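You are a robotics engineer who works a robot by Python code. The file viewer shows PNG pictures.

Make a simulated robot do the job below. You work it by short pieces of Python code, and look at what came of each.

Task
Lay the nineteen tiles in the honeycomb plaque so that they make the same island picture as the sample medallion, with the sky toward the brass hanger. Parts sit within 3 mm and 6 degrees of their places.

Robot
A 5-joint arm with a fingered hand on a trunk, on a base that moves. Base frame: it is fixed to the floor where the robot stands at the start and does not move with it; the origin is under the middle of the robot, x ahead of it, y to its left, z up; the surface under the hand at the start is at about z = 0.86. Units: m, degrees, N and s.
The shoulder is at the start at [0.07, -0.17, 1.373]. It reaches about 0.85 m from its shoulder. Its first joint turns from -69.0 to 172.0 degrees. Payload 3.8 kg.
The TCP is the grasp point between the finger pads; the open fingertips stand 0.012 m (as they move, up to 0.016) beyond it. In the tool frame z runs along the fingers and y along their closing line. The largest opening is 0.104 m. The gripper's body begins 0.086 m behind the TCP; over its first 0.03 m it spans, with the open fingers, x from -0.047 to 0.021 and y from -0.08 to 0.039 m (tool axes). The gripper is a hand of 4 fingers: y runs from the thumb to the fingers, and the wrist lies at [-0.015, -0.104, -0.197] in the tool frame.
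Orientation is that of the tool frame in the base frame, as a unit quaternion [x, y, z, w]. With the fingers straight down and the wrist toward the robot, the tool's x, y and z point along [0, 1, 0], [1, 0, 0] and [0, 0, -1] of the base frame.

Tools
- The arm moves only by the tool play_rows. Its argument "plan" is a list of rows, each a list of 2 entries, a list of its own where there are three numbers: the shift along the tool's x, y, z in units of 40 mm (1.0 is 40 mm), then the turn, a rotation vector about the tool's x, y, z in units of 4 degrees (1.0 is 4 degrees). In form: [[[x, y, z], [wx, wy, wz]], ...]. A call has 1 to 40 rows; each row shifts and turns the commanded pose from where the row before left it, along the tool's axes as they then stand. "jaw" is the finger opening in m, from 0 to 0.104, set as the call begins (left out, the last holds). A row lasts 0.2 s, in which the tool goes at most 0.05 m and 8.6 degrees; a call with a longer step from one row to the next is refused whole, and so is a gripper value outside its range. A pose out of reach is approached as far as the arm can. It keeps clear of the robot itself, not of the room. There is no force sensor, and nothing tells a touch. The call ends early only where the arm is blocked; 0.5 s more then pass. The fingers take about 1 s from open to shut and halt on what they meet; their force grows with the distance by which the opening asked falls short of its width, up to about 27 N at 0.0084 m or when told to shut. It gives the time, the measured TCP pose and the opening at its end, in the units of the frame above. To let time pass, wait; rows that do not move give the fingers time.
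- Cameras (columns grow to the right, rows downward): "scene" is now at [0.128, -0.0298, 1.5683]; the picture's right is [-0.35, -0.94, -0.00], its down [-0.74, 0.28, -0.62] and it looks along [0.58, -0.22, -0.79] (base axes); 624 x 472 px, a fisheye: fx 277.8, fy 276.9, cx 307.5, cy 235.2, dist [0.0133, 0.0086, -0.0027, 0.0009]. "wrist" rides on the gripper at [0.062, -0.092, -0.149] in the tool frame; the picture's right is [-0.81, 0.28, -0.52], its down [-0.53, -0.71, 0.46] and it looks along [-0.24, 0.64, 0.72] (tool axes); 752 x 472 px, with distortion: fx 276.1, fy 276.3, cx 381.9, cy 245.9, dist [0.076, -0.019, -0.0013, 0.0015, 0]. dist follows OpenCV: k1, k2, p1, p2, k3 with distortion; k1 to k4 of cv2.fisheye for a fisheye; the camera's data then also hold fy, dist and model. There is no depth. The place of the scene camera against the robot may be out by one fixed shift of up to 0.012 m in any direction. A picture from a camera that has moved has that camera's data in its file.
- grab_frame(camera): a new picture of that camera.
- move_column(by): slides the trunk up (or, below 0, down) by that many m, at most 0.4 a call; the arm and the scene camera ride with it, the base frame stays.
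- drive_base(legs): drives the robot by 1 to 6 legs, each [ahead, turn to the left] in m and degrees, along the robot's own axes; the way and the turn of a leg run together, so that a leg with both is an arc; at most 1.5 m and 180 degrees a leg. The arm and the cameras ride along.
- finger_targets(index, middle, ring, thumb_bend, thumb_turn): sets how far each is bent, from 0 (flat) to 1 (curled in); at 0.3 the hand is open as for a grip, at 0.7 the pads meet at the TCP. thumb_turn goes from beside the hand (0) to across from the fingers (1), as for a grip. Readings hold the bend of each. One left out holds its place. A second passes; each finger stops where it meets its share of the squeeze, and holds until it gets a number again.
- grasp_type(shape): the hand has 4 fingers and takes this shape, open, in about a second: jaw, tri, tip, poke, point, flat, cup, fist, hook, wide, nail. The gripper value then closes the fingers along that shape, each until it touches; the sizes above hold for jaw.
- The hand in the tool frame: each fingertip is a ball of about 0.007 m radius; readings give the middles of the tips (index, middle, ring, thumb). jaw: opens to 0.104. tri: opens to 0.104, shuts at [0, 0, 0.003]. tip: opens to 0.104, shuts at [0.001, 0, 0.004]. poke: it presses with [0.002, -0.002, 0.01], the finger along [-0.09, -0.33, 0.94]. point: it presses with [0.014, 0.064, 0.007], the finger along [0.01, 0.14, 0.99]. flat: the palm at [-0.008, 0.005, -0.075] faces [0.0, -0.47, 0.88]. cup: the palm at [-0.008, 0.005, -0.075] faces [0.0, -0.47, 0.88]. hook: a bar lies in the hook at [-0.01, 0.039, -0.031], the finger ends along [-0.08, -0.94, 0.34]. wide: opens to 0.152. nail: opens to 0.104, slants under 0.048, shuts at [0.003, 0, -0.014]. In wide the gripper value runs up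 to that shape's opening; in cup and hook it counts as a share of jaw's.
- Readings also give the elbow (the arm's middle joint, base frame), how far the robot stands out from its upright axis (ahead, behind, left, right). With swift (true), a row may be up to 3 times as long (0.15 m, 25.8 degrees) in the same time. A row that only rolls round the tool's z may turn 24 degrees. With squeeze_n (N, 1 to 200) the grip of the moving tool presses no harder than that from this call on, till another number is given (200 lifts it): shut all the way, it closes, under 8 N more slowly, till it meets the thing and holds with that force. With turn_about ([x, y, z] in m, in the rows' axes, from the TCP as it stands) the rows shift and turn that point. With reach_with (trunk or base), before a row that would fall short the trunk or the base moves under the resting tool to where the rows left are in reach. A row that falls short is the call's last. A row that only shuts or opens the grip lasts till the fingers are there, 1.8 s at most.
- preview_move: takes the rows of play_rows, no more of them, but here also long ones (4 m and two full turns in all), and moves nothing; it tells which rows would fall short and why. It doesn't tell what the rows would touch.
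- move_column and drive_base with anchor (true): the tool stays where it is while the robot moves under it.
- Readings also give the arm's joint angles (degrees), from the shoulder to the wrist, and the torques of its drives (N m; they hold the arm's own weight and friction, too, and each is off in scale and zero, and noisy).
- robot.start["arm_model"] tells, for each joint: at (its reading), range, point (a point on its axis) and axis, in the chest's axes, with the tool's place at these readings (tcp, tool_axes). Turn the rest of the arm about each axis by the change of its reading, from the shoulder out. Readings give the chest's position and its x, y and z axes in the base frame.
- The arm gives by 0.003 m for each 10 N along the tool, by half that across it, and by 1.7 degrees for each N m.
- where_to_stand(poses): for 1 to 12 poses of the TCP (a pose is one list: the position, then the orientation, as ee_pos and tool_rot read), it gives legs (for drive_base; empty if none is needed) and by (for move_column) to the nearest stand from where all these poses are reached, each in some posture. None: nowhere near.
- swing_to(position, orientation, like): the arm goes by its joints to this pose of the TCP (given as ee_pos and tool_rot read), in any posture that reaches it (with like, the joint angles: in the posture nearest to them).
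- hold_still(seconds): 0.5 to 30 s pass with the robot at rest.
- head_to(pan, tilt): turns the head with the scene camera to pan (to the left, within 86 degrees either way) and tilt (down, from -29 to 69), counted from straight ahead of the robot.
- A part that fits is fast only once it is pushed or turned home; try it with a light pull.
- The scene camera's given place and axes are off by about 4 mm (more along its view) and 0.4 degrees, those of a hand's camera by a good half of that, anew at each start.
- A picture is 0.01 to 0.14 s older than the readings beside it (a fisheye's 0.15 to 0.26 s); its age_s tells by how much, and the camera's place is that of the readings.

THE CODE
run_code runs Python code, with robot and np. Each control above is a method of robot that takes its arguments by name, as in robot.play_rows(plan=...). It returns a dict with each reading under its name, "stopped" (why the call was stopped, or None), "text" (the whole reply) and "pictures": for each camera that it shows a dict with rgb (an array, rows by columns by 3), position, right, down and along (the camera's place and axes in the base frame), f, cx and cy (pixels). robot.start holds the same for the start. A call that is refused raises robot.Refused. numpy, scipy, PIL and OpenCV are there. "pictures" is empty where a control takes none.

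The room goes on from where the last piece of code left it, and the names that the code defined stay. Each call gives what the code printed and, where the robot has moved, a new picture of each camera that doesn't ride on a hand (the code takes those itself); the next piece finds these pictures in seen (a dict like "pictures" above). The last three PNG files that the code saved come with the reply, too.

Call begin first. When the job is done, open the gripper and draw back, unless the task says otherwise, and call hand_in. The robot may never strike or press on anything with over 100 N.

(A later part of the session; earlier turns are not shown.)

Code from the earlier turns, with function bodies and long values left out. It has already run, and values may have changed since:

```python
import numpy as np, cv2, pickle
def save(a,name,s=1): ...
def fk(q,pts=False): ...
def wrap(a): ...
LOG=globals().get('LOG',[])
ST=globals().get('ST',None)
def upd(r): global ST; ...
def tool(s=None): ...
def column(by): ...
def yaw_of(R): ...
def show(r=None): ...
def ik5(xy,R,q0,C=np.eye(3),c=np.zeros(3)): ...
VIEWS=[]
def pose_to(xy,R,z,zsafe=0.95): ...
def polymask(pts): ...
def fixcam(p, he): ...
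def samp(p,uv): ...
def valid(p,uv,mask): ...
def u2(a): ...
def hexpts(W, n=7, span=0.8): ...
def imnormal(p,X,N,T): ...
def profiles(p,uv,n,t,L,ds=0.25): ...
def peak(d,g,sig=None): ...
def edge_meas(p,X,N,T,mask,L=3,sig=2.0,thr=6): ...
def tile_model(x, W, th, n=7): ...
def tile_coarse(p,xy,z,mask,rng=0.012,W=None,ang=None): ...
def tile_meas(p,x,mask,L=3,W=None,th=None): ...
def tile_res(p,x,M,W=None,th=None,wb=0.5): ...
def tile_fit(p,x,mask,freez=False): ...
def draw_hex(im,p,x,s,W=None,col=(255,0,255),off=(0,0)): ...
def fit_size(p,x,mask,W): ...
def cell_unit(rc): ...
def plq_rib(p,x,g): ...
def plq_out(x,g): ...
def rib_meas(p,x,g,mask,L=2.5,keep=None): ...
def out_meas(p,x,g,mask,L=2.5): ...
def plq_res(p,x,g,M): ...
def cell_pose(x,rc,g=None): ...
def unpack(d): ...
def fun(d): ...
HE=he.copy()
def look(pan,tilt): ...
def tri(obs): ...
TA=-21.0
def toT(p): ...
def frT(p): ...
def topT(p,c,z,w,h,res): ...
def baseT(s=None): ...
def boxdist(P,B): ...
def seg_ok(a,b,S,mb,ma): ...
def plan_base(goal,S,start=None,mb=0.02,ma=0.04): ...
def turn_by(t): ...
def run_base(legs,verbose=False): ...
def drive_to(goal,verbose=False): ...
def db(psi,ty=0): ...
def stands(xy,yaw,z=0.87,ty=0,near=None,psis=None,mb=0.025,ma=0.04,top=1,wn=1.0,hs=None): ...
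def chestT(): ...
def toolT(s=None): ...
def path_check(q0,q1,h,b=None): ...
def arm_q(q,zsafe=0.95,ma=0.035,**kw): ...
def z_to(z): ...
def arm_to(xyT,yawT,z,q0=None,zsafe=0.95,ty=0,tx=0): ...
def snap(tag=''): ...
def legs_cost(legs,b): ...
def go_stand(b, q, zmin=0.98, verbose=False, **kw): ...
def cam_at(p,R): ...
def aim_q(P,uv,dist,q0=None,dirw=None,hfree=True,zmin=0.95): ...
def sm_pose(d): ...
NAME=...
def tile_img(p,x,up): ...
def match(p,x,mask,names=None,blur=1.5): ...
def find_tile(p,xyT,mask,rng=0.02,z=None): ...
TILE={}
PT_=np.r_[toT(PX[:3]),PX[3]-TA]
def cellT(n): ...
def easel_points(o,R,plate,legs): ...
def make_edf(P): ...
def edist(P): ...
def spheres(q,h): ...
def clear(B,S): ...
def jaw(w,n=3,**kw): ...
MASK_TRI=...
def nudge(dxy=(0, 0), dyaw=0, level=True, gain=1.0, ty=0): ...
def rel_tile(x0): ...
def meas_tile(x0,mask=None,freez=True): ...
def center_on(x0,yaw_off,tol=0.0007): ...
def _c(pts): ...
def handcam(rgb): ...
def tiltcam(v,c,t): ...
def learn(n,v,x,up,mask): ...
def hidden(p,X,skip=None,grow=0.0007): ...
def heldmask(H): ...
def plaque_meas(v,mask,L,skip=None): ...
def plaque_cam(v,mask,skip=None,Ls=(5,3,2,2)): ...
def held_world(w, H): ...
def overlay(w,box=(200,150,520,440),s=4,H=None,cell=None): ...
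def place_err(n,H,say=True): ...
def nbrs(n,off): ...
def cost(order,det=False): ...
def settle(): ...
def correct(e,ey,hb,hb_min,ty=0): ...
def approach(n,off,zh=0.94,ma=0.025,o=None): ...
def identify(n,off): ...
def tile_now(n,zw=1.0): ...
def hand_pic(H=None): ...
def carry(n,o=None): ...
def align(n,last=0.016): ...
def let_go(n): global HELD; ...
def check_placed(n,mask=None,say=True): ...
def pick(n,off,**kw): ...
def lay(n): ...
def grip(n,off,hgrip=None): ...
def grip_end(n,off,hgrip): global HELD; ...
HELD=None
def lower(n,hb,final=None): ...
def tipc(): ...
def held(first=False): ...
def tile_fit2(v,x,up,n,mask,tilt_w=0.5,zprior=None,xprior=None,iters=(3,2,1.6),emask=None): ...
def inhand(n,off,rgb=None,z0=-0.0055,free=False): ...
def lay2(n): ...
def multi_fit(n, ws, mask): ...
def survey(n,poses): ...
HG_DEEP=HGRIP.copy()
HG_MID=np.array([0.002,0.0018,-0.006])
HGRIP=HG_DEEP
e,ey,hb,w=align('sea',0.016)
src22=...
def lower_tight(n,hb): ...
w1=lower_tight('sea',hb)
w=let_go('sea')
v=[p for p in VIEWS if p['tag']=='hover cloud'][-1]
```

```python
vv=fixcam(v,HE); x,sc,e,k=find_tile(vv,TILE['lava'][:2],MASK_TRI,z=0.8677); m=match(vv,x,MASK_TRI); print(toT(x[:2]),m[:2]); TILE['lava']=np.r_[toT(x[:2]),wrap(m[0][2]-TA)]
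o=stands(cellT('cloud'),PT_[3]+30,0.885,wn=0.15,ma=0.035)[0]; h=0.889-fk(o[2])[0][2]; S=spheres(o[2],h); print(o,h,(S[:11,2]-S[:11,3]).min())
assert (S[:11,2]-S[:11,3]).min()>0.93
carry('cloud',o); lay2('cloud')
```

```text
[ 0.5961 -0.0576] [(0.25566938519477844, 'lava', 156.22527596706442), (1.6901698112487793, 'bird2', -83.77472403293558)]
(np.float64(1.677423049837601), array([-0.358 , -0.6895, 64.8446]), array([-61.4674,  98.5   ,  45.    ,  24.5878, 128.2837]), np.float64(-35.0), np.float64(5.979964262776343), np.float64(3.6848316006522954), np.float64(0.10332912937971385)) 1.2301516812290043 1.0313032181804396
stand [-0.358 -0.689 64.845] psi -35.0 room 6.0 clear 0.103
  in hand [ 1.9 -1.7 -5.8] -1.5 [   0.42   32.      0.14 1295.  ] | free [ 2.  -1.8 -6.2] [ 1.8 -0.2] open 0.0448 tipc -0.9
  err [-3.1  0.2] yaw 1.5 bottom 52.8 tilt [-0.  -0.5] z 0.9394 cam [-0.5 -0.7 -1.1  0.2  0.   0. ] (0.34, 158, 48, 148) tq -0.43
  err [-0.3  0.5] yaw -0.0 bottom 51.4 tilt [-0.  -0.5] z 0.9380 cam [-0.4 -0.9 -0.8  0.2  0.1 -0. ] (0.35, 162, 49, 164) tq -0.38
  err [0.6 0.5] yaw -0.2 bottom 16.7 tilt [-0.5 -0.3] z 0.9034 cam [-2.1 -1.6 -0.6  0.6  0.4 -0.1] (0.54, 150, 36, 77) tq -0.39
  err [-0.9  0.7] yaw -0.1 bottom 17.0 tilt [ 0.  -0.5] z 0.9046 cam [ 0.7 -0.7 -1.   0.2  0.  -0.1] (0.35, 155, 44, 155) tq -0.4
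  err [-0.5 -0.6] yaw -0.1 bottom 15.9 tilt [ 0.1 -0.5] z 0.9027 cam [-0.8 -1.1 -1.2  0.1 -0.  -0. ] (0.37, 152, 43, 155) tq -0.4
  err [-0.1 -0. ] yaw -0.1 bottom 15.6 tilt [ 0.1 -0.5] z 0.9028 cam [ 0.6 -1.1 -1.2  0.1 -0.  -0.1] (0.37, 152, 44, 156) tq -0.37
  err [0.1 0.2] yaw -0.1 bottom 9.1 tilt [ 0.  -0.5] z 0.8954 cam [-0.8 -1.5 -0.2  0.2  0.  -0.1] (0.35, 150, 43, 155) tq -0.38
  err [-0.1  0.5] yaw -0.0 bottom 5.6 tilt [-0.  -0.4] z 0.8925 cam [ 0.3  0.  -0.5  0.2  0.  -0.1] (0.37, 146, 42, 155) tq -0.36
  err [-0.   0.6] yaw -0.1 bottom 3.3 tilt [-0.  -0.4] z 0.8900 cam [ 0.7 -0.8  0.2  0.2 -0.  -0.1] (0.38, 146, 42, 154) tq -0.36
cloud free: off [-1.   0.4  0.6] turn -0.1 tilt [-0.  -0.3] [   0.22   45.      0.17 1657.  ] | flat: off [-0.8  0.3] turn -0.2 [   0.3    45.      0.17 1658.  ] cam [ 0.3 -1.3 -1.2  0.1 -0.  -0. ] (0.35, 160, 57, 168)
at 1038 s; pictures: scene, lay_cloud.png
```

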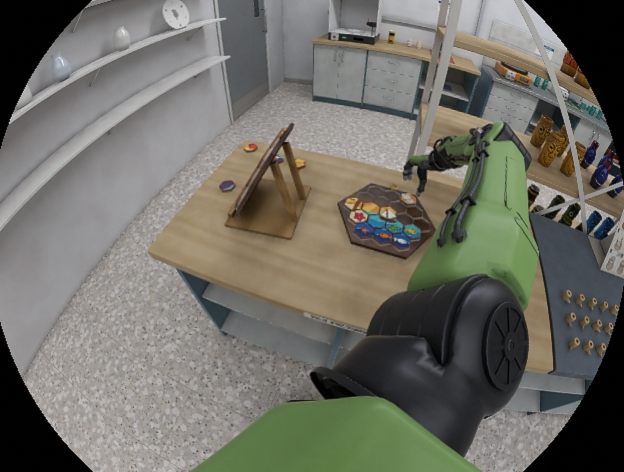

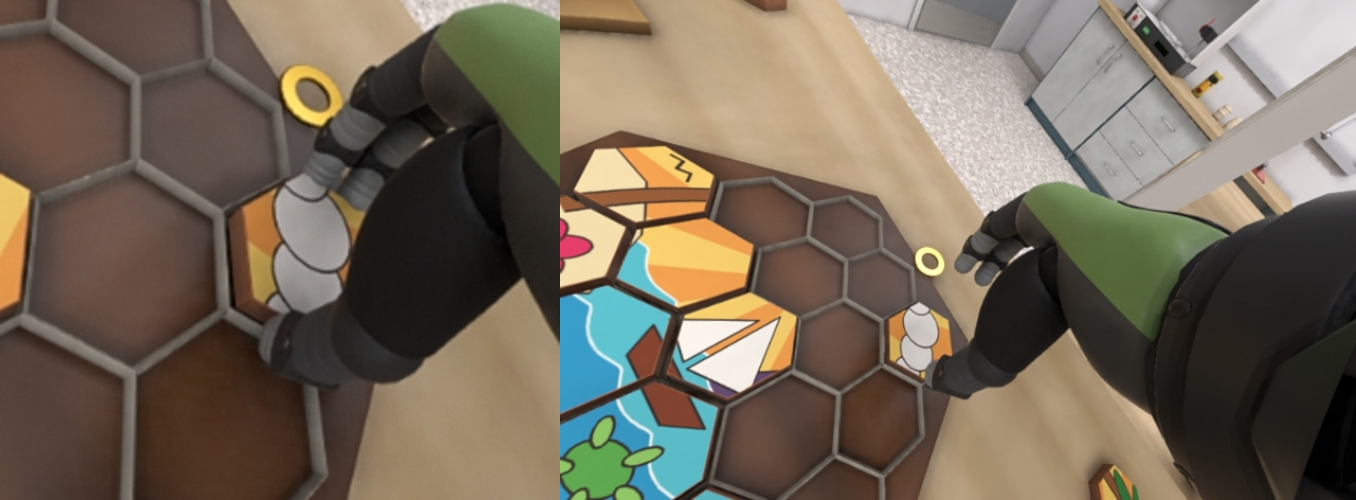

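```python
_pc=plaque_cam
def plaque_cam(v,mask,skip=None,Ls=(5,3,3,2,2)):
    w,d,q=_pc(v,mask,skip,Ls)
    if q[0]>0.46:
        w2,d2,q2=_pc(w,mask,skip,(5,4,3,3,2,2))
        if q2[0]<q[0]: return w2,d+d2,q2
    return w,d,q
for off in (90,-90):
    for o in stands(cellT('lava'),off,0.885,wn=0,ma=0.035,top=2): print('place',off,np.round(o[1],3),o[3],'room %.1f sens %.1f clear %.3f'%o[4:7],np.round(o[2]),'h %.2f'%(0.889-fk(o[2])[0][2]))
    for o in stands(TILE['lava'][:2],TILE['lava'][2]+off,wn=0,ma=0.035,top=1): print('pick',off,np.round(o[1],3),o[3],'room %.1f sens %.1f clear %.3f'%o[4:7])
pick('lava',90); save(hand_pic(),'a.png')
```

```text
place 90 [-0.337 -0.839 75.   ] 15.0 room 6.2 sens 5.1 clear 0.160 [-53.  94.  33.  66.  82.] h 1.19
place 90 [-0.337 -0.817 70.   ] 20.0 room 6.8 sens 5.2 clear 0.160 [-53.  98.  36.  66.  82.] h 1.17
pick 90 [   1.098   -0.168 -132.775] 40.0 room 6.5 sens 2.1 clear 0.149
place -90 [  1.058  -0.293 -80.   ] -10.0 room 20.7 sens 2.8 clear 0.141 [-54.  91.  57.  27.  99.] h 1.28
place -90 [  1.06   -0.288 -75.   ] -15.0 room 18.1 sens 2.9 clear 0.141 [-53.  85.  51.  30.  97.] h 1.30
pick -90 [ 0.173  0.392 -2.775] 90.0 room 6.1 sens 3.2 clear 0.093
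stand [   1.061   -0.256 -157.775] psi 65.0 room 7.1 clear 0.149
seen [ 0.5957 -0.0604  0.8677] 9.0 0.22 32 [(0.36, 'lava', 177.4), (1.89, 'bird2', -62.6), (1.89, 'red', 57.4)]
  pick err [-0.1  0.7] yaw -0.0 z tile 0.8678 [   0.29   39.      0.13 1669.  ]
  at grip [ 2.1  1.1 -4.1] z 0.8721 tq 0.39
  in hand [ 0.8 -2.5 -4.8] -0.3 [   0.33   31.      0.14 1244.  ] | free [ 0.7 -2.4 -4.7] [0.3 0.3] open 0.0462 tipc -1.8
at 1092 s; pictures: scene, a.png
```

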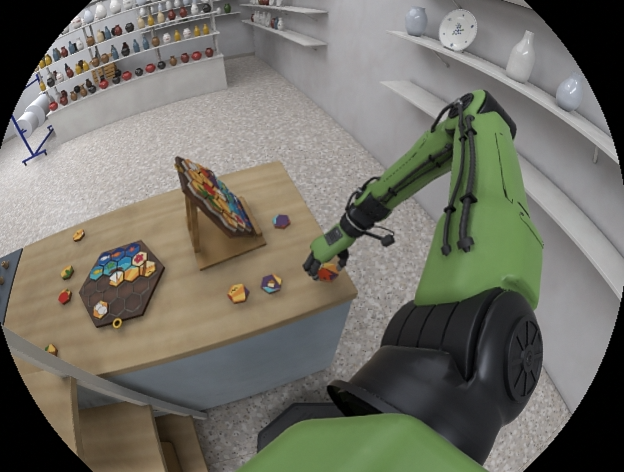

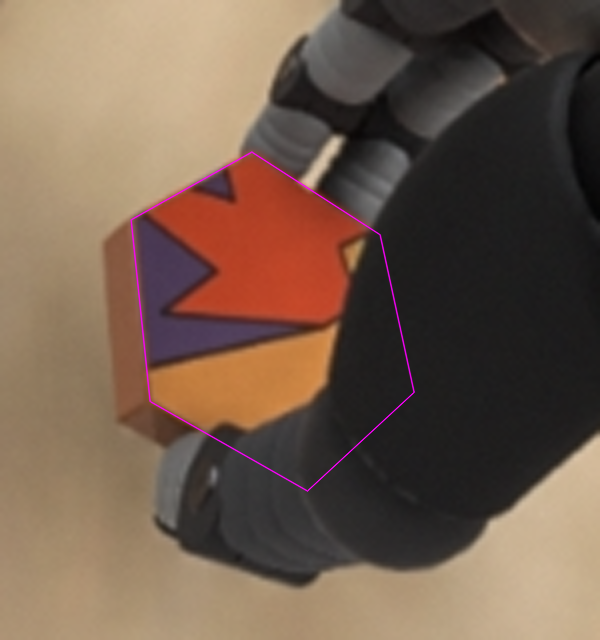

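```python
src23=r'''
def run_base(legs,verbose=False):
    for i,l in enumerate(legs):
        b=baseT()
        if l[0]=='t':
            h=l[1]
            if i+1<len(legs):
                d=(legs[i+1][1]-b[:2])*legs[i+1][2]
                if np.linalg.norm(d)>0.05: h=np.degrees(np.arctan2(d[1],d[0]))
            t=l[2]+float(wrap(h-b[2]-l[2]))
            if abs(t)<0.4: continue
            r=turn_by(t)
            e=float(wrap(h-baseT()[2]))
            if abs(e)>1.0 and not r['stopped']: r=turn_by(e)
        else:
            r=None
            for k in range(4):
                b=baseT(); d=float((l[1]-b[:2])@u2(b[2])[:2])
                if abs(d)<0.003: break
                if k:
                    v=(l[1]-b[:2])*np.sign(d); e=float(wrap(np.degrees(np.arctan2(v[1],v[0]))-b[2]))
                    if abs(e)>0.8: turn_by(e)
                last=abs(d)<0.5
                r=upd(robot.drive_base(legs=[[d if last else np.sign(d)*min(abs(d)-0.3,0.9),0]]))
                if last or r['stopped']: break
            if r is None: continue
        if verbose: print(l[0],np.round(l[1],3),baseT())
        if r['stopped']: raise RuntimeError('base stopped')
'''
open('h23.py','w').write(src23); exec(src23)
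lay('lava'); print(baseT())
```

```text
stand [-0.337 -0.837 74.845] psi 15.0 room 6.2 clear 0.160
  in hand [ 1.4 -4.4 -5.8] 0.3 [   0.43   29.      0.14 1182.  ] | free [ 1.  -4.1 -5.2] [1.2 0.4] open 0.0462 tipc -0.6
  err [-4.2  1.6] yaw -0.5 bottom 54.2 tilt [-0.   0.1] z 0.9415 cam [ 1.8  0.1  0.2  0.  -0.1 -0.1] (0.32, 120, 52, 404) tq 0.11
  err [ 0.1 -0.5] yaw -0.5 bottom 40.4 tilt [0.  0.1] z 0.9276 cam [ 2.6  1.9 -0.3  0.  -0.  -0. ] (0.31, 107, 49, 405) tq 0.1
  err [ 0.3 -0.2] yaw -0.5 bottom 17.7 tilt [-0.   0.2] z 0.9042 cam [ 2.9 -0.2  0.1 -0.1  0.1 -0.1] (0.32, 106, 45, 407) tq 0.11
  err [ 0.  -0.6] yaw -0.6 bottom 8.5 tilt [0.  0.1] z 0.8952 cam [ 2.3  0.1  0.6 -0.1  0.1 -0.1] (0.33, 103, 46, 413) tq 0.12
  err [-0.3 -0.3] yaw -0.5 bottom 4.8 tilt [0.  0.2] z 0.8916 cam [ 2.5  0.  -0.1 -0.1 -0.  -0.1] (0.33, 101, 45, 412) tq 0.13
  err [-0.1 -0.2] yaw -0.5 bottom 3.6 tilt [-0.1  0.2] z 0.8901 cam [ 2.2 -0.2  0.  -0.1 -0.1 -0.2] (0.34, 100, 45, 411) tq 0.14
lava free: off [-1.1 -0.2  0.2] turn 0.9 tilt [ 1.1 -0.6] [   0.25   44.      0.15 1563.  ] | flat: off [-0.9 -0.1] turn 0.9 [   0.39   44.      0.15 1558.  ] cam [ 1.1 -0.1 -0.  -0.1 -0.  -0.1] (0.3, 121, 50, 410)
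[-0.3405 -0.8458 74.8   ]
at 1150 s; pictures: scene, lay_lava.png
```

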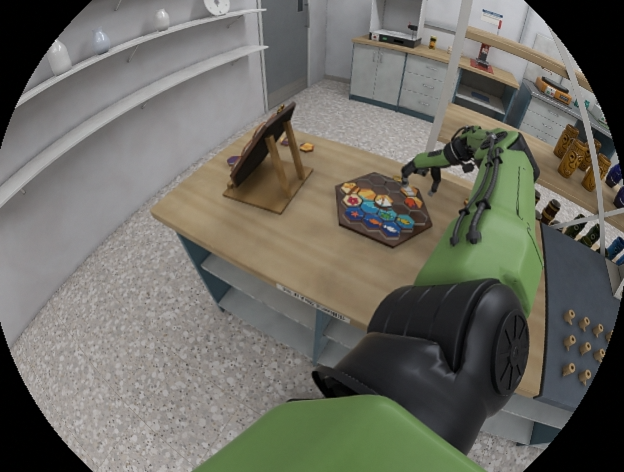

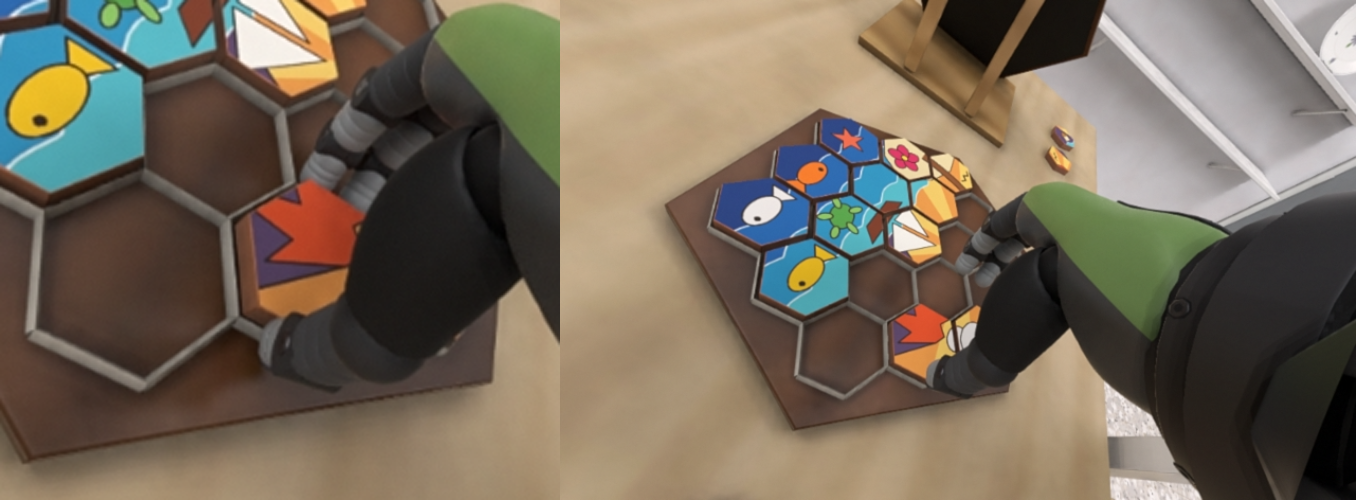

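```python
HG_DEEP=np.array([0.002,0.0028,-0.0046]); HG_MID=np.array([0.002,0.0022,-0.006]); HGRIP=HG_DEEP
pick('bird1',30); save(hand_pic(),'a.png')
v=[p for p in VIEWS if p['tag']=='hover bird1'][-1]; save(v['rgb'],'b.png',1.5)
```

```text
stand [   1.155   -0.286 -128.   ] psi 5.0 room 22.0 clear 0.039
seen [ 0.548  -0.2947  0.8677] 9.1 0.27 32 [(0.36, 'bird1', -156.9), (1.21, 'bird2', 143.1), (1.32, 'ray', -96.9)]
  pick err [-0.9  1.1] yaw 0.0 z tile 0.8679 [   0.26   39.      0.15 1659.  ]
  pick err [-1.  1.] yaw 0.0 z tile 0.8679 [   0.33   39.      0.15 1661.  ]
  pick err [1.4 1.6] yaw -0.1 z tile 0.8666 [   0.33   40.      0.14 1717.  ]
  pick err [2.2 0.3] yaw -0.0 z tile 0.8669 [   0.3    39.      0.15 1714.  ]
  pick err [ 0.4 -2.6] yaw -0.1 z tile 0.8674 [   0.29   41.      0.16 1712.  ]
  pick err [-0.2  1.1] yaw -0.1 z tile 0.8668 [   0.29   38.      0.14 1666.  ]
  at grip [ 2.2  0.6 -4.4] z 0.8715 tq 0.02
  at grip [ 1.8  2.1 -4.6] z 0.8717 tq -0.05
  in hand [ 0.7 -2.8 -5. ] 1.1 [   0.39   31.      0.15 1231.  ] | free [ 0.2 -2.6 -4.3] [ 1.  -0.1] open 0.0463 tipc -2.0
at 1220 s; pictures: scene, a.png, b.png
```

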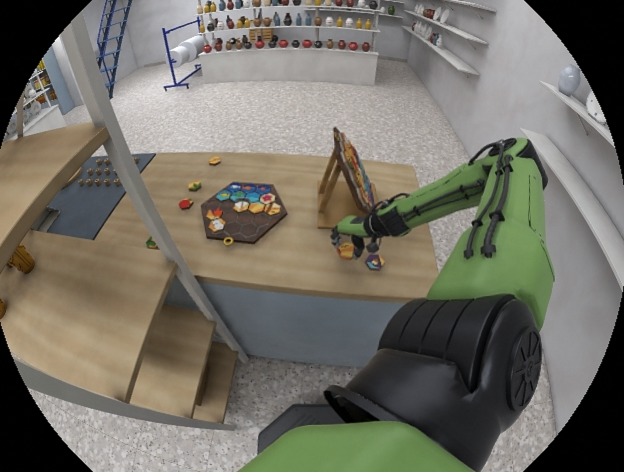

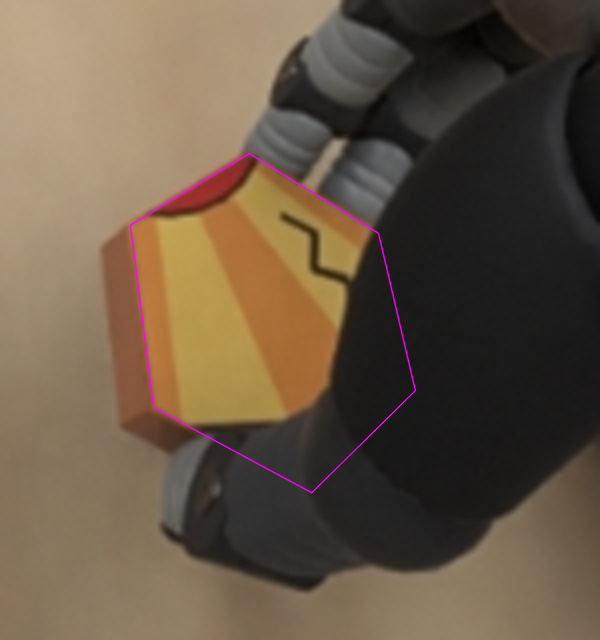

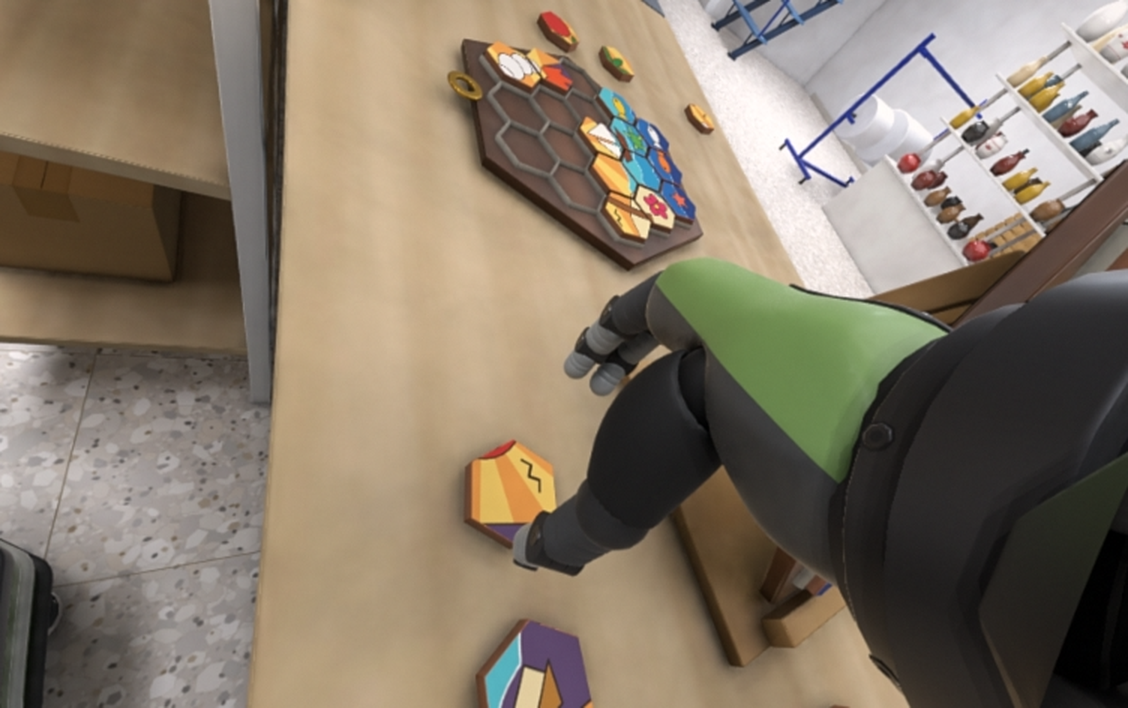

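```python
lay('bird1')
```

```text
stand [-0.381 -0.685 69.845] psi -40.0 room 6.7 clear 0.152
  in hand [ 1.1 -3.4 -5.1] 1.0 [   0.4    29.      0.15 1203.  ] | free [ 0.5 -3.2 -4.4] [ 1.4 -0. ] open 0.0452 tipc -1.6
  err [-2.5  2. ] yaw -1.3 bottom 55.5 tilt [-0.1 -0.2] z 0.9415 cam [ 1.5 -0.3  0.3  0.1 -0.1 -0. ] (0.38, 105, 56, 286) tq -0.39
  err [-0.2 -0.3] yaw 0.1 bottom 49.5 tilt [-0.2 -0.1] z 0.9347 cam [ 0.5  0.  -1.4  0.1 -0.   0. ] (0.38, 103, 55, 284) tq -0.34
  err [-0.9 -0.3] yaw 0.0 bottom 17.7 tilt [-0.1 -0.1] z 0.9033 cam [ 0.2 -0.1 -1.2  0.2 -0.1  0.1] (0.42, 90, 54, 290) tq -0.38
  err [-0.3 -0.8] yaw -0.0 bottom 16.7 tilt [-0.1 -0.2] z 0.9024 cam [ 0.1 -0.6  0.2  0.1 -0.  -0.1] (0.41, 88, 54, 294) tq -0.4
  err [ 0.3 -0.4] yaw -0.0 bottom 16.1 tilt [-0.1 -0.2] z 0.9017 cam [ 0.8 -0.9 -1.   0.2 -0.1 -0.1] (0.41, 90, 54, 294) tq -0.38
  err [1.  0.1] yaw 0.0 bottom 9.4 tilt [-0.2 -0.1] z 0.8949 cam [ 0.2 -0.6 -0.6  0.2 -0.  -0.1] (0.41, 85, 54, 285) tq -0.38
  err [0.1 0.2] yaw 0.1 bottom 10.2 tilt [-0.2 -0.1] z 0.8966 cam [ 1.2 -0.3 -0.5  0.2 -0.1  0. ] (0.42, 88, 54, 290) tq -0.38
  err [-0.4 -0.5] yaw 0.0 bottom 6.3 tilt [-0.2 -0.1] z 0.8919 cam [-0.2  0.3 -0.6  0.2 -0.   0. ] (0.42, 83, 54, 283) tq -0.33
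  err [-0.3 -0.2] yaw 0.1 bottom 4.2 tilt [-0.2 -0.1] z 0.8898 cam [-0.2 -0.9 -1.9  0.1 -0.1 -0. ] (0.42, 84, 54, 284) tq -0.36
bird1 free: off [-0.6  0.5  0.5] turn 0.1 tilt [-0.1 -0.2] [   0.36   44.      0.18 1586.  ] | flat: off [-0.3  0.4] turn 0.2 [   0.42   44.      0.18 1586.  ] cam [ 0.2 -0.4 -0.9  0.1 -0.1 -0. ] (0.36, 108, 58, 287)
at 1284 s; pictures: scene, lay_bird1.png
```

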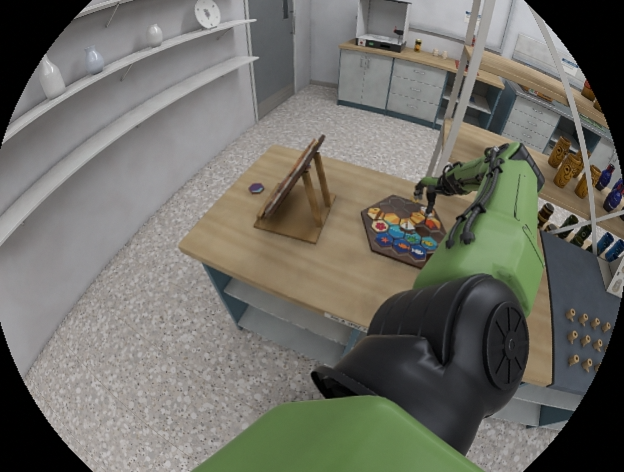

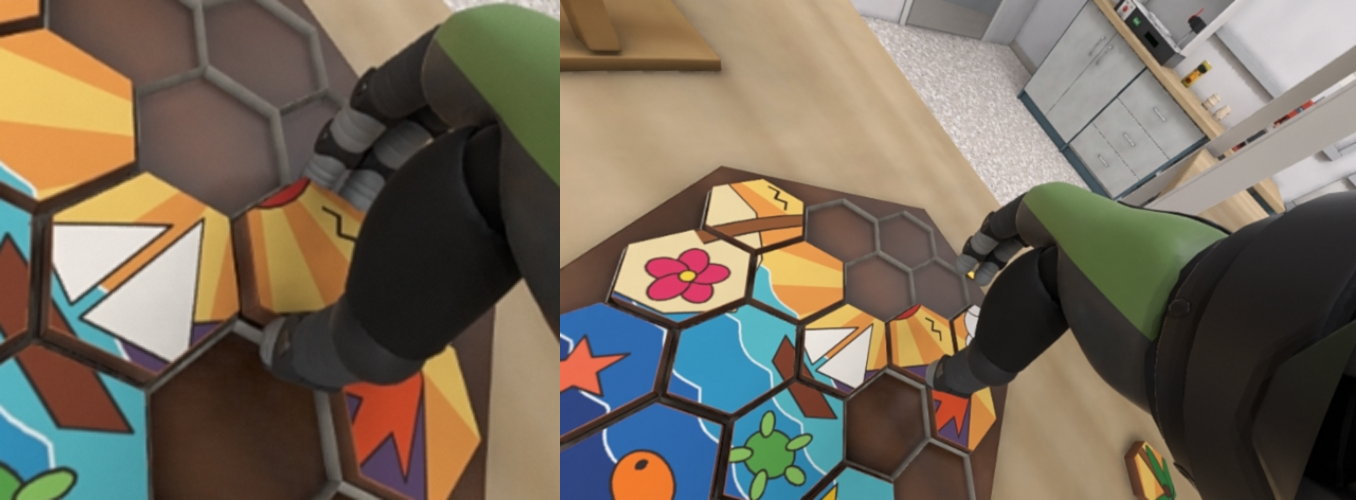

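```python
pick('bird2',-30); save(hand_pic(),'a.png')
carry('bird2'); e,ey,hb,w=align('bird2'); save(overlay(w,(100,120,520,440),3,HELD['H'],NAME['bird2']),'b.png')
```

```text
stand [-0.425 -0.964 68.094] psi 45.0 room 6.1 clear 0.117
seen [ 0.0954 -0.8757  0.8677] 12.7 0.17 41 [(0.32, 'bird2', 142.8), (1.2, 'bird2', -37.2), (1.28, 'bird2', 22.8)]
  pick err [ 1.3 -3.3] yaw -0.5 z tile 0.8681 [   0.27   43.      0.11 1806.  ]
  pick err [-0.  0.] yaw 0.2 z tile 0.8676 [   0.23   43.      0.12 1838.  ]
  at grip [ 0.2  2.7 -6.6] z 0.874 tq 0.42
  at grip [ 1.5  1.8 -3.2] z 0.871 tq 0.06
  at grip [ 1.8  4.1 -5.1] z 0.8728 tq 0.39
  in hand [ 0.6  2.6 -5.6] -2.2 [   0.28   34.      0.12 1498.  ] | free [ 0.5  2.6 -5.5] [-0.3 -0.4] open 0.0464 tipc -1.9
stand [  1.044  -0.304 -85.155] psi 55.0 room 6.2 clear 0.122
  in hand [ 0.1  1.6 -5.6] -1.9 [   0.38   34.      0.12 1456.  ] | free [-0.1  1.7 -5.2] [0.  0.1] open 0.0453 tipc -2.5
  err [-5. -5.] yaw 1.8 bottom 53.4 tilt [-0.2  0.1] z 0.9402 cam [-2.5  0.5 -1.9  0.3  0.2 -0.1] (0.43, 112, 44, 78) tq 0.43
  err [0.3 1.1] yaw 0.0 bottom 64.9 tilt [-0.1  0.1] z 0.9512 cam [-2.1  0.3 -3.6  0.3  0.  -0.1] (0.4, 120, 44, 77) tq 0.44
  err [-0.1  1.3] yaw 0.1 bottom 17.1 tilt [0.  0.1] z 0.9032 cam [-3.8 -0.8 -3.1  0.3  0.2 -0.1] (0.42, 101, 44, 78) tq 0.44
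  err [0.1 0.9] yaw 0.1 bottom 17.0 tilt [-0.   0.1] z 0.9026 cam [-2.   0.2 -2.6  0.3  0.1 -0.1] (0.43, 101, 44, 79) tq 0.52
  err [-0.  -0.8] yaw 0.1 bottom 16.2 tilt [-0.   0.1] z 0.9024 cam [-3.4  1.2 -3.1  0.2  0.1 -0.1] (0.41, 98, 44, 79) tq 0.46
  err [ 0.  -0.7] yaw 0.1 bottom 16.2 tilt [-0.   0.1] z 0.9024 cam [-3.4  1.2 -3.1  0.2  0.1 -0.1] (0.41, 98, 45, 79) tq 0.46
  err [0.5 0.6] yaw 0.1 bottom 17.0 tilt [0.  0.1] z 0.9035 cam [-1.8 -0.  -1.7  0.2  0.1 -0.1] (0.42, 100, 42, 79) tq 0.45
  err [-0.4 -0.2] yaw 0.1 bottom 15.8 tilt [-0.   0.1] z 0.9027 cam [-1.6  0.6 -1.6  0.3  0.2 -0. ] (0.42, 98, 44, 79) tq 0.47
at 1363 s; pictures: scene, a.png, b.png
```

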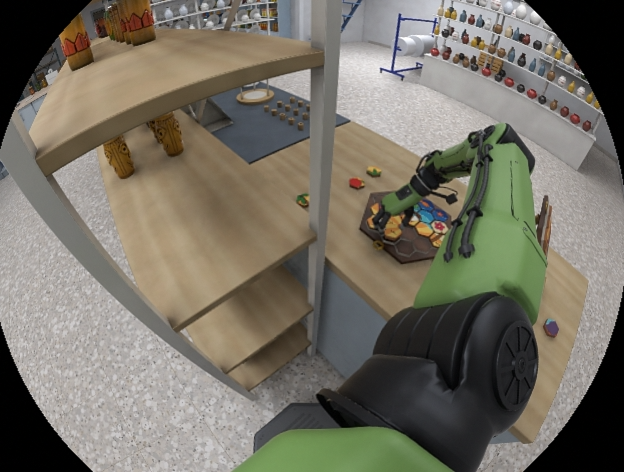

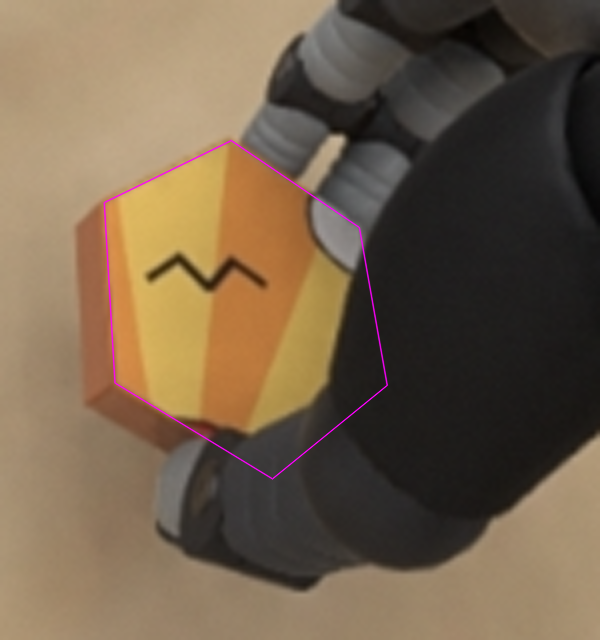

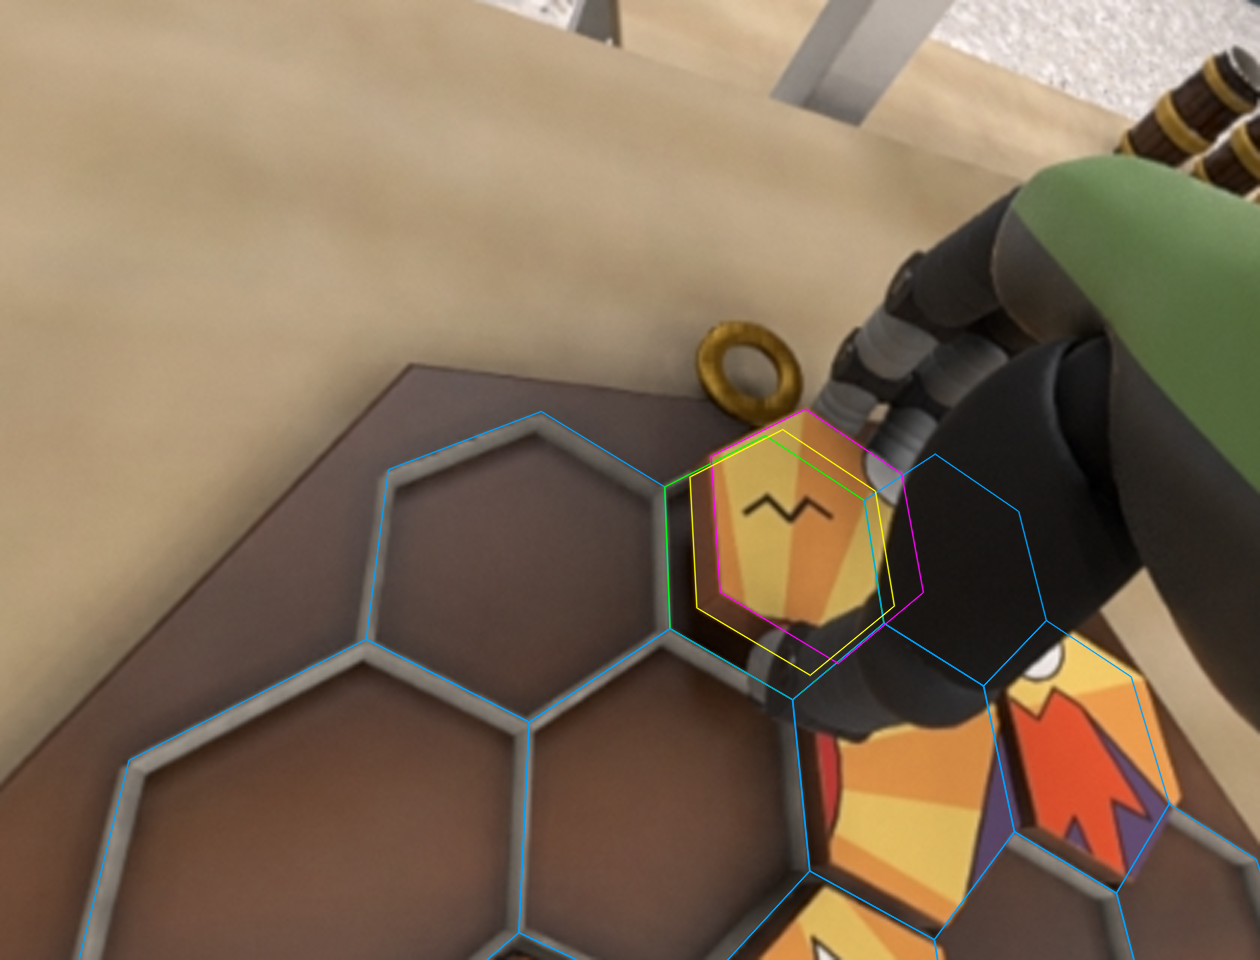

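```python
w1=lower('bird2',hb); w=let_go('bird2'); save(w['rgb'],'b.png',1.5)
pick('house',90); save(hand_pic(),'a.png')
```

```text
err [-0.1  0.4] yaw 0.1 bottom 9.4 tilt [-0.1  0.1] z 0.8961 cam [-2.4  0.4 -2.6  0.3  0.1 -0. ] (0.42, 96, 40, 73) tq 0.46
  err [0.  0.1] yaw 0.1 bottom 6.0 tilt [-0.1  0.2] z 0.8917 cam [-2.6 -0.4 -2.2  0.3  0.2 -0.1] (0.41, 89, 40, 70) tq 0.46
  err [-0.3  0.5] yaw 0.1 bottom 3.6 tilt [-0.   0.1] z 0.8907 cam [-2.7 -0.2 -2.3  0.2  0.3 -0. ] (0.43, 88, 41, 68) tq 0.44
bird2 free: off [-0.5  0.9  2. ] turn -0.1 tilt [ 0.1 -0.2] [   0.32   46.      0.15 1703.  ] | flat: off [-0.3 -0.1] turn -0.4 [   0.47   46.      0.15 1710.  ] cam [-2.9  0.4 -1.1  0.2  0.2 -0.1] (0.39, 119, 54, 85)
stand [   1.12    -0.286 -128.186] psi 10.0 room 22.5 clear 0.053
seen [ 0.5518 -0.2014  0.8677] 10.6 0.20 31 [(0.46, 'house', 152.1), (1.98, 'purple', -87.9), (1.99, 'purple', 152.1)]
  pick err [-1.2  0.5] yaw 0.2 z tile 0.8683 [   0.22   39.      0.13 1680.  ]
  pick err [-0.9 -0.8] yaw 0.5 z tile 0.8671 [   0.21   40.      0.14 1706.  ]
  pick err [2.5 0.3] yaw 0.3 z tile 0.8670 [   0.23   40.      0.13 1722.  ]
  pick err [-1.5  0.8] yaw 0.2 z tile 0.8674 [   0.22   39.      0.13 1680.  ]
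  pick err [ 1.4 -0.1] yaw 0.3 z tile 0.8676 [   0.21   41.      0.14 1719.  ]
  pick err [-1.7 -1. ] yaw 0.1 z tile 0.8677 [   0.21   40.      0.12 1692.  ]
  at grip [ 1.8  2.7 -3.3] z 0.871 tq 0.22
  at grip [ 1.6  2.7 -3.8] z 0.8713 tq 0.24
  in hand [ 0.4 -0.9 -4.9] 0.3 [   0.46   31.      0.14 1325.  ] | free [ 0.3 -0.8 -4.8] [-0.4 -0.6] open 0.0461 tipc -2.0
at 1413 s; pictures: scene, b.png, a.png
```

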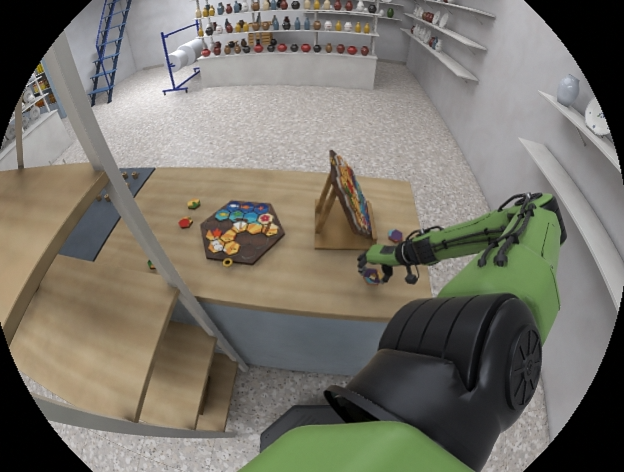

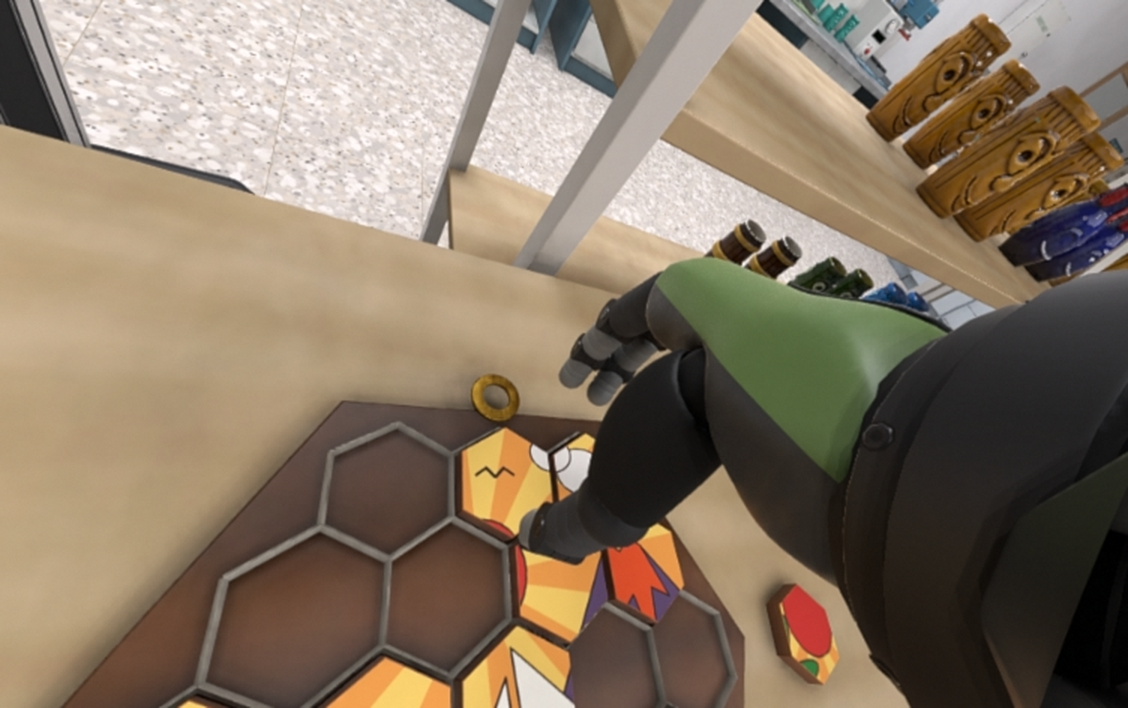

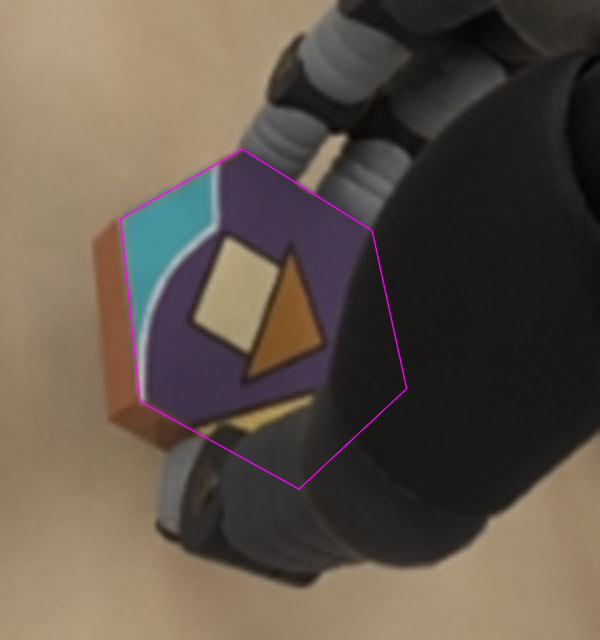

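```python
lay('house')
```

```text
stand [-0.359 -0.889 74.845] psi 15.0 room 12.8 clear 0.209
  in hand [ 0.5 -2.1 -5. ] 0.7 [   0.38   31.      0.14 1269.  ] | free [ 0.3 -2.  -4.7] [-0.3  0.3] open 0.0446 tipc -2.0
  err [-2.2  4. ] yaw -0.6 bottom 53.4 tilt [-0.4  0.3] z 0.9395 cam [ 0.7  1.4  0.1 -0.1  0.1 -0.2] (0.26, 65, 43, 374) tq 0.14
  err [-0.5  1.3] yaw -0.0 bottom 47.3 tilt [-0.5  0.4] z 0.9333 cam [ 1.5 -0.5 -1.  -0.   0.2 -0.1] (0.28, 61, 45, 372) tq 0.14
  err [-0.5  0.5] yaw -0.1 bottom 16.3 tilt [-0.4  0.3] z 0.9020 cam [ 1.5 -0.   1.4  0.   0.1 -0. ] (0.28, 53, 40, 374) tq 0.15
  err [-0.6  0.7] yaw -0.1 bottom 16.2 tilt [-0.3  0.3] z 0.9019 cam [ 1.6 -0.   1.4  0.   0.  -0. ] (0.28, 54, 40, 375) tq 0.14
  err [0.4 0. ] yaw -0.1 bottom 14.9 tilt [-0.3  0.3] z 0.9011 cam [ 0.7  0.5  0.2 -0.1  0.1 -0. ] (0.28, 53, 40, 372) tq 0.19
  err [0.1 0.2] yaw -0.1 bottom 9.3 tilt [-0.3  0.2] z 0.8957 cam [ 1.2  0.9  0.8 -0.   0.   0. ] (0.28, 52, 39, 371) tq 0.17
  err [ 0.2 -0.2] yaw -0.1 bottom 5.8 tilt [-0.3  0.3] z 0.8920 cam [ 1.7  1.1  0.4 -0.   0.1 -0.1] (0.29, 49, 38, 375) tq 0.15
  err [0.5 0.2] yaw -0.0 bottom 4.4 tilt [-0.5  0.4] z 0.8905 cam [ 1.5  0.7  0.4 -0.1  0.1 -0.1] (0.29, 49, 38, 381) tq 0.17
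house free: off [-0.8 -0.3  0.7] turn 0.1 tilt [ 0.7 -0.5] [   0.22   44.      0.17 1603.  ] | flat: off [-0.5 -0.1] turn -0.1 [   0.37   44.      0.17 1601.  ] cam [ 0.3 -0.8 -0.2 -0.1  0.2 -0.2] (0.3, 64, 48, 375)
at 1470 s; pictures: scene, lay_house.png
```

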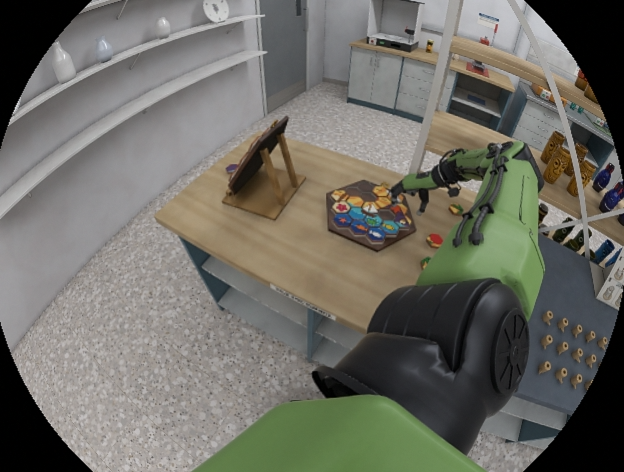

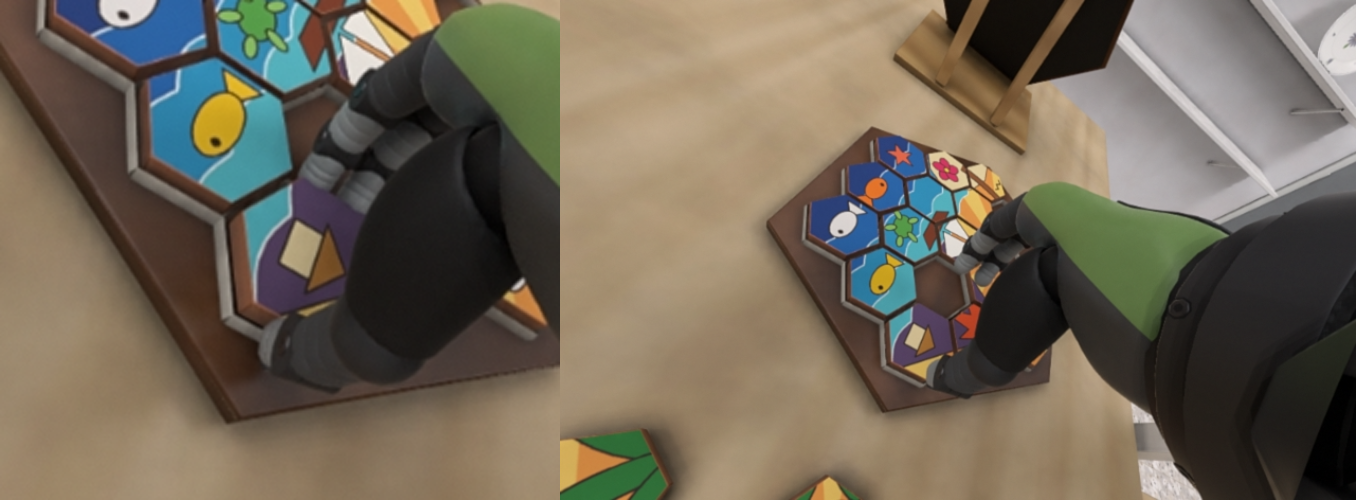

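```python
src24=r'''
def put_down(xy,yaw):
    global HELD
    n,off=HELD['n'],HELD['off']; o=stands(xy,yaw,wn=0.3,ma=0.035)[0]; print('stand',np.round(o[1],3),o[3])
    go_stand(o[1],o[2]); arm_to(xy,yaw,0.93,zsafe=0.925); H=held()
    if np.degrees(np.hypot(*tool()[1][:2,2]))>0.7: correct((0,0),0,0.05,0.03)
    z=0.8677-H[0][2]; z_to(z+0.005); settle(); tq=ST['joint torques'][5]; z_to(z+0.0004); settle(); print('down',ST['ee_pos'][2],z,ST['joint torques'][5]-tq)
    t=toolT(); jaw(0.076,4); z_to(0.94); settle(); HELD=None
    TILE[n]=np.r_[t[:2],wrap(t[3]-off)]; identify(n,off)
'''
open('h24.py','w').write(src24); exec(src24)
pick('palm',90); put_down((0.14,-0.78),90)
pick('palm',30); save(hand_pic(),'a.png')
```

```text
stand [-0.392 -0.528 38.922] psi -40.0 room 7.3 clear 0.295
seen [ 0.2746 -0.8987  0.8677] 9.3 0.29 34 [(0.23, 'palm', -91.3), (2.14, 'bird1', 148.7), (2.18, 'ray', -151.3)]
  pick err [ 0.1 -0.3] yaw 0.0 z tile 0.8671 [   0.26   42.      0.13 1794.  ]
  at grip [ 0.3  2.7 -5.6] z 0.8724 tq -0.31
  in hand [-0.1  0.8 -5.6] 0.0 [   0.37   33.      0.15 1428.  ] | free [-0.9  1.3 -4.4] [2.1 0.6] open 0.0451 tipc -2.9
stand [-0.392 -0.604 40.   ] 50.0
  in hand [-0.2  0.3 -5.7] -0.2 [   0.34   33.      0.16 1404.  ] | free [-1.1  0.8 -4.4] [1.7 0.3] open 0.0456 tipc -2.8
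down 0.8745 0.8734022064717506 0.010000000000000009
seen [ 0.14   -0.7847  0.8677] 11.0 0.27 34 [(0.35, 'palm', 0.3), (2.25, 'bird1', -119.7), (2.28, 'bird2', 180.3)]
stand [-0.437 -0.559 40.324] psi -10.0 room 27.9 clear 0.313
seen [ 0.1397 -0.7829  0.8677] 11.5 0.31 35 [(0.23, 'palm', -0.2), (2.32, 'bird1', -120.2), (2.34, 'ray', -60.2)]
  pick err [-0.6 -0.9] yaw -0.4 z tile 0.8676 [   0.32   44.      0.11 1841.  ]
  at grip [ 0.7  0.  -3.7] z 0.8716 tq 0.14
  at grip [ 3.1  3.  -3.9] z 0.8714 tq -0.13
  in hand [ 0.5  2.2 -4.6] 0.2 [   0.25   34.      0.12 1457.  ] | free [ 0.2  2.4 -4.2] [0.8 0.3] open 0.0451 tipc -2.2
at 1552 s; pictures: scene, a.png
```

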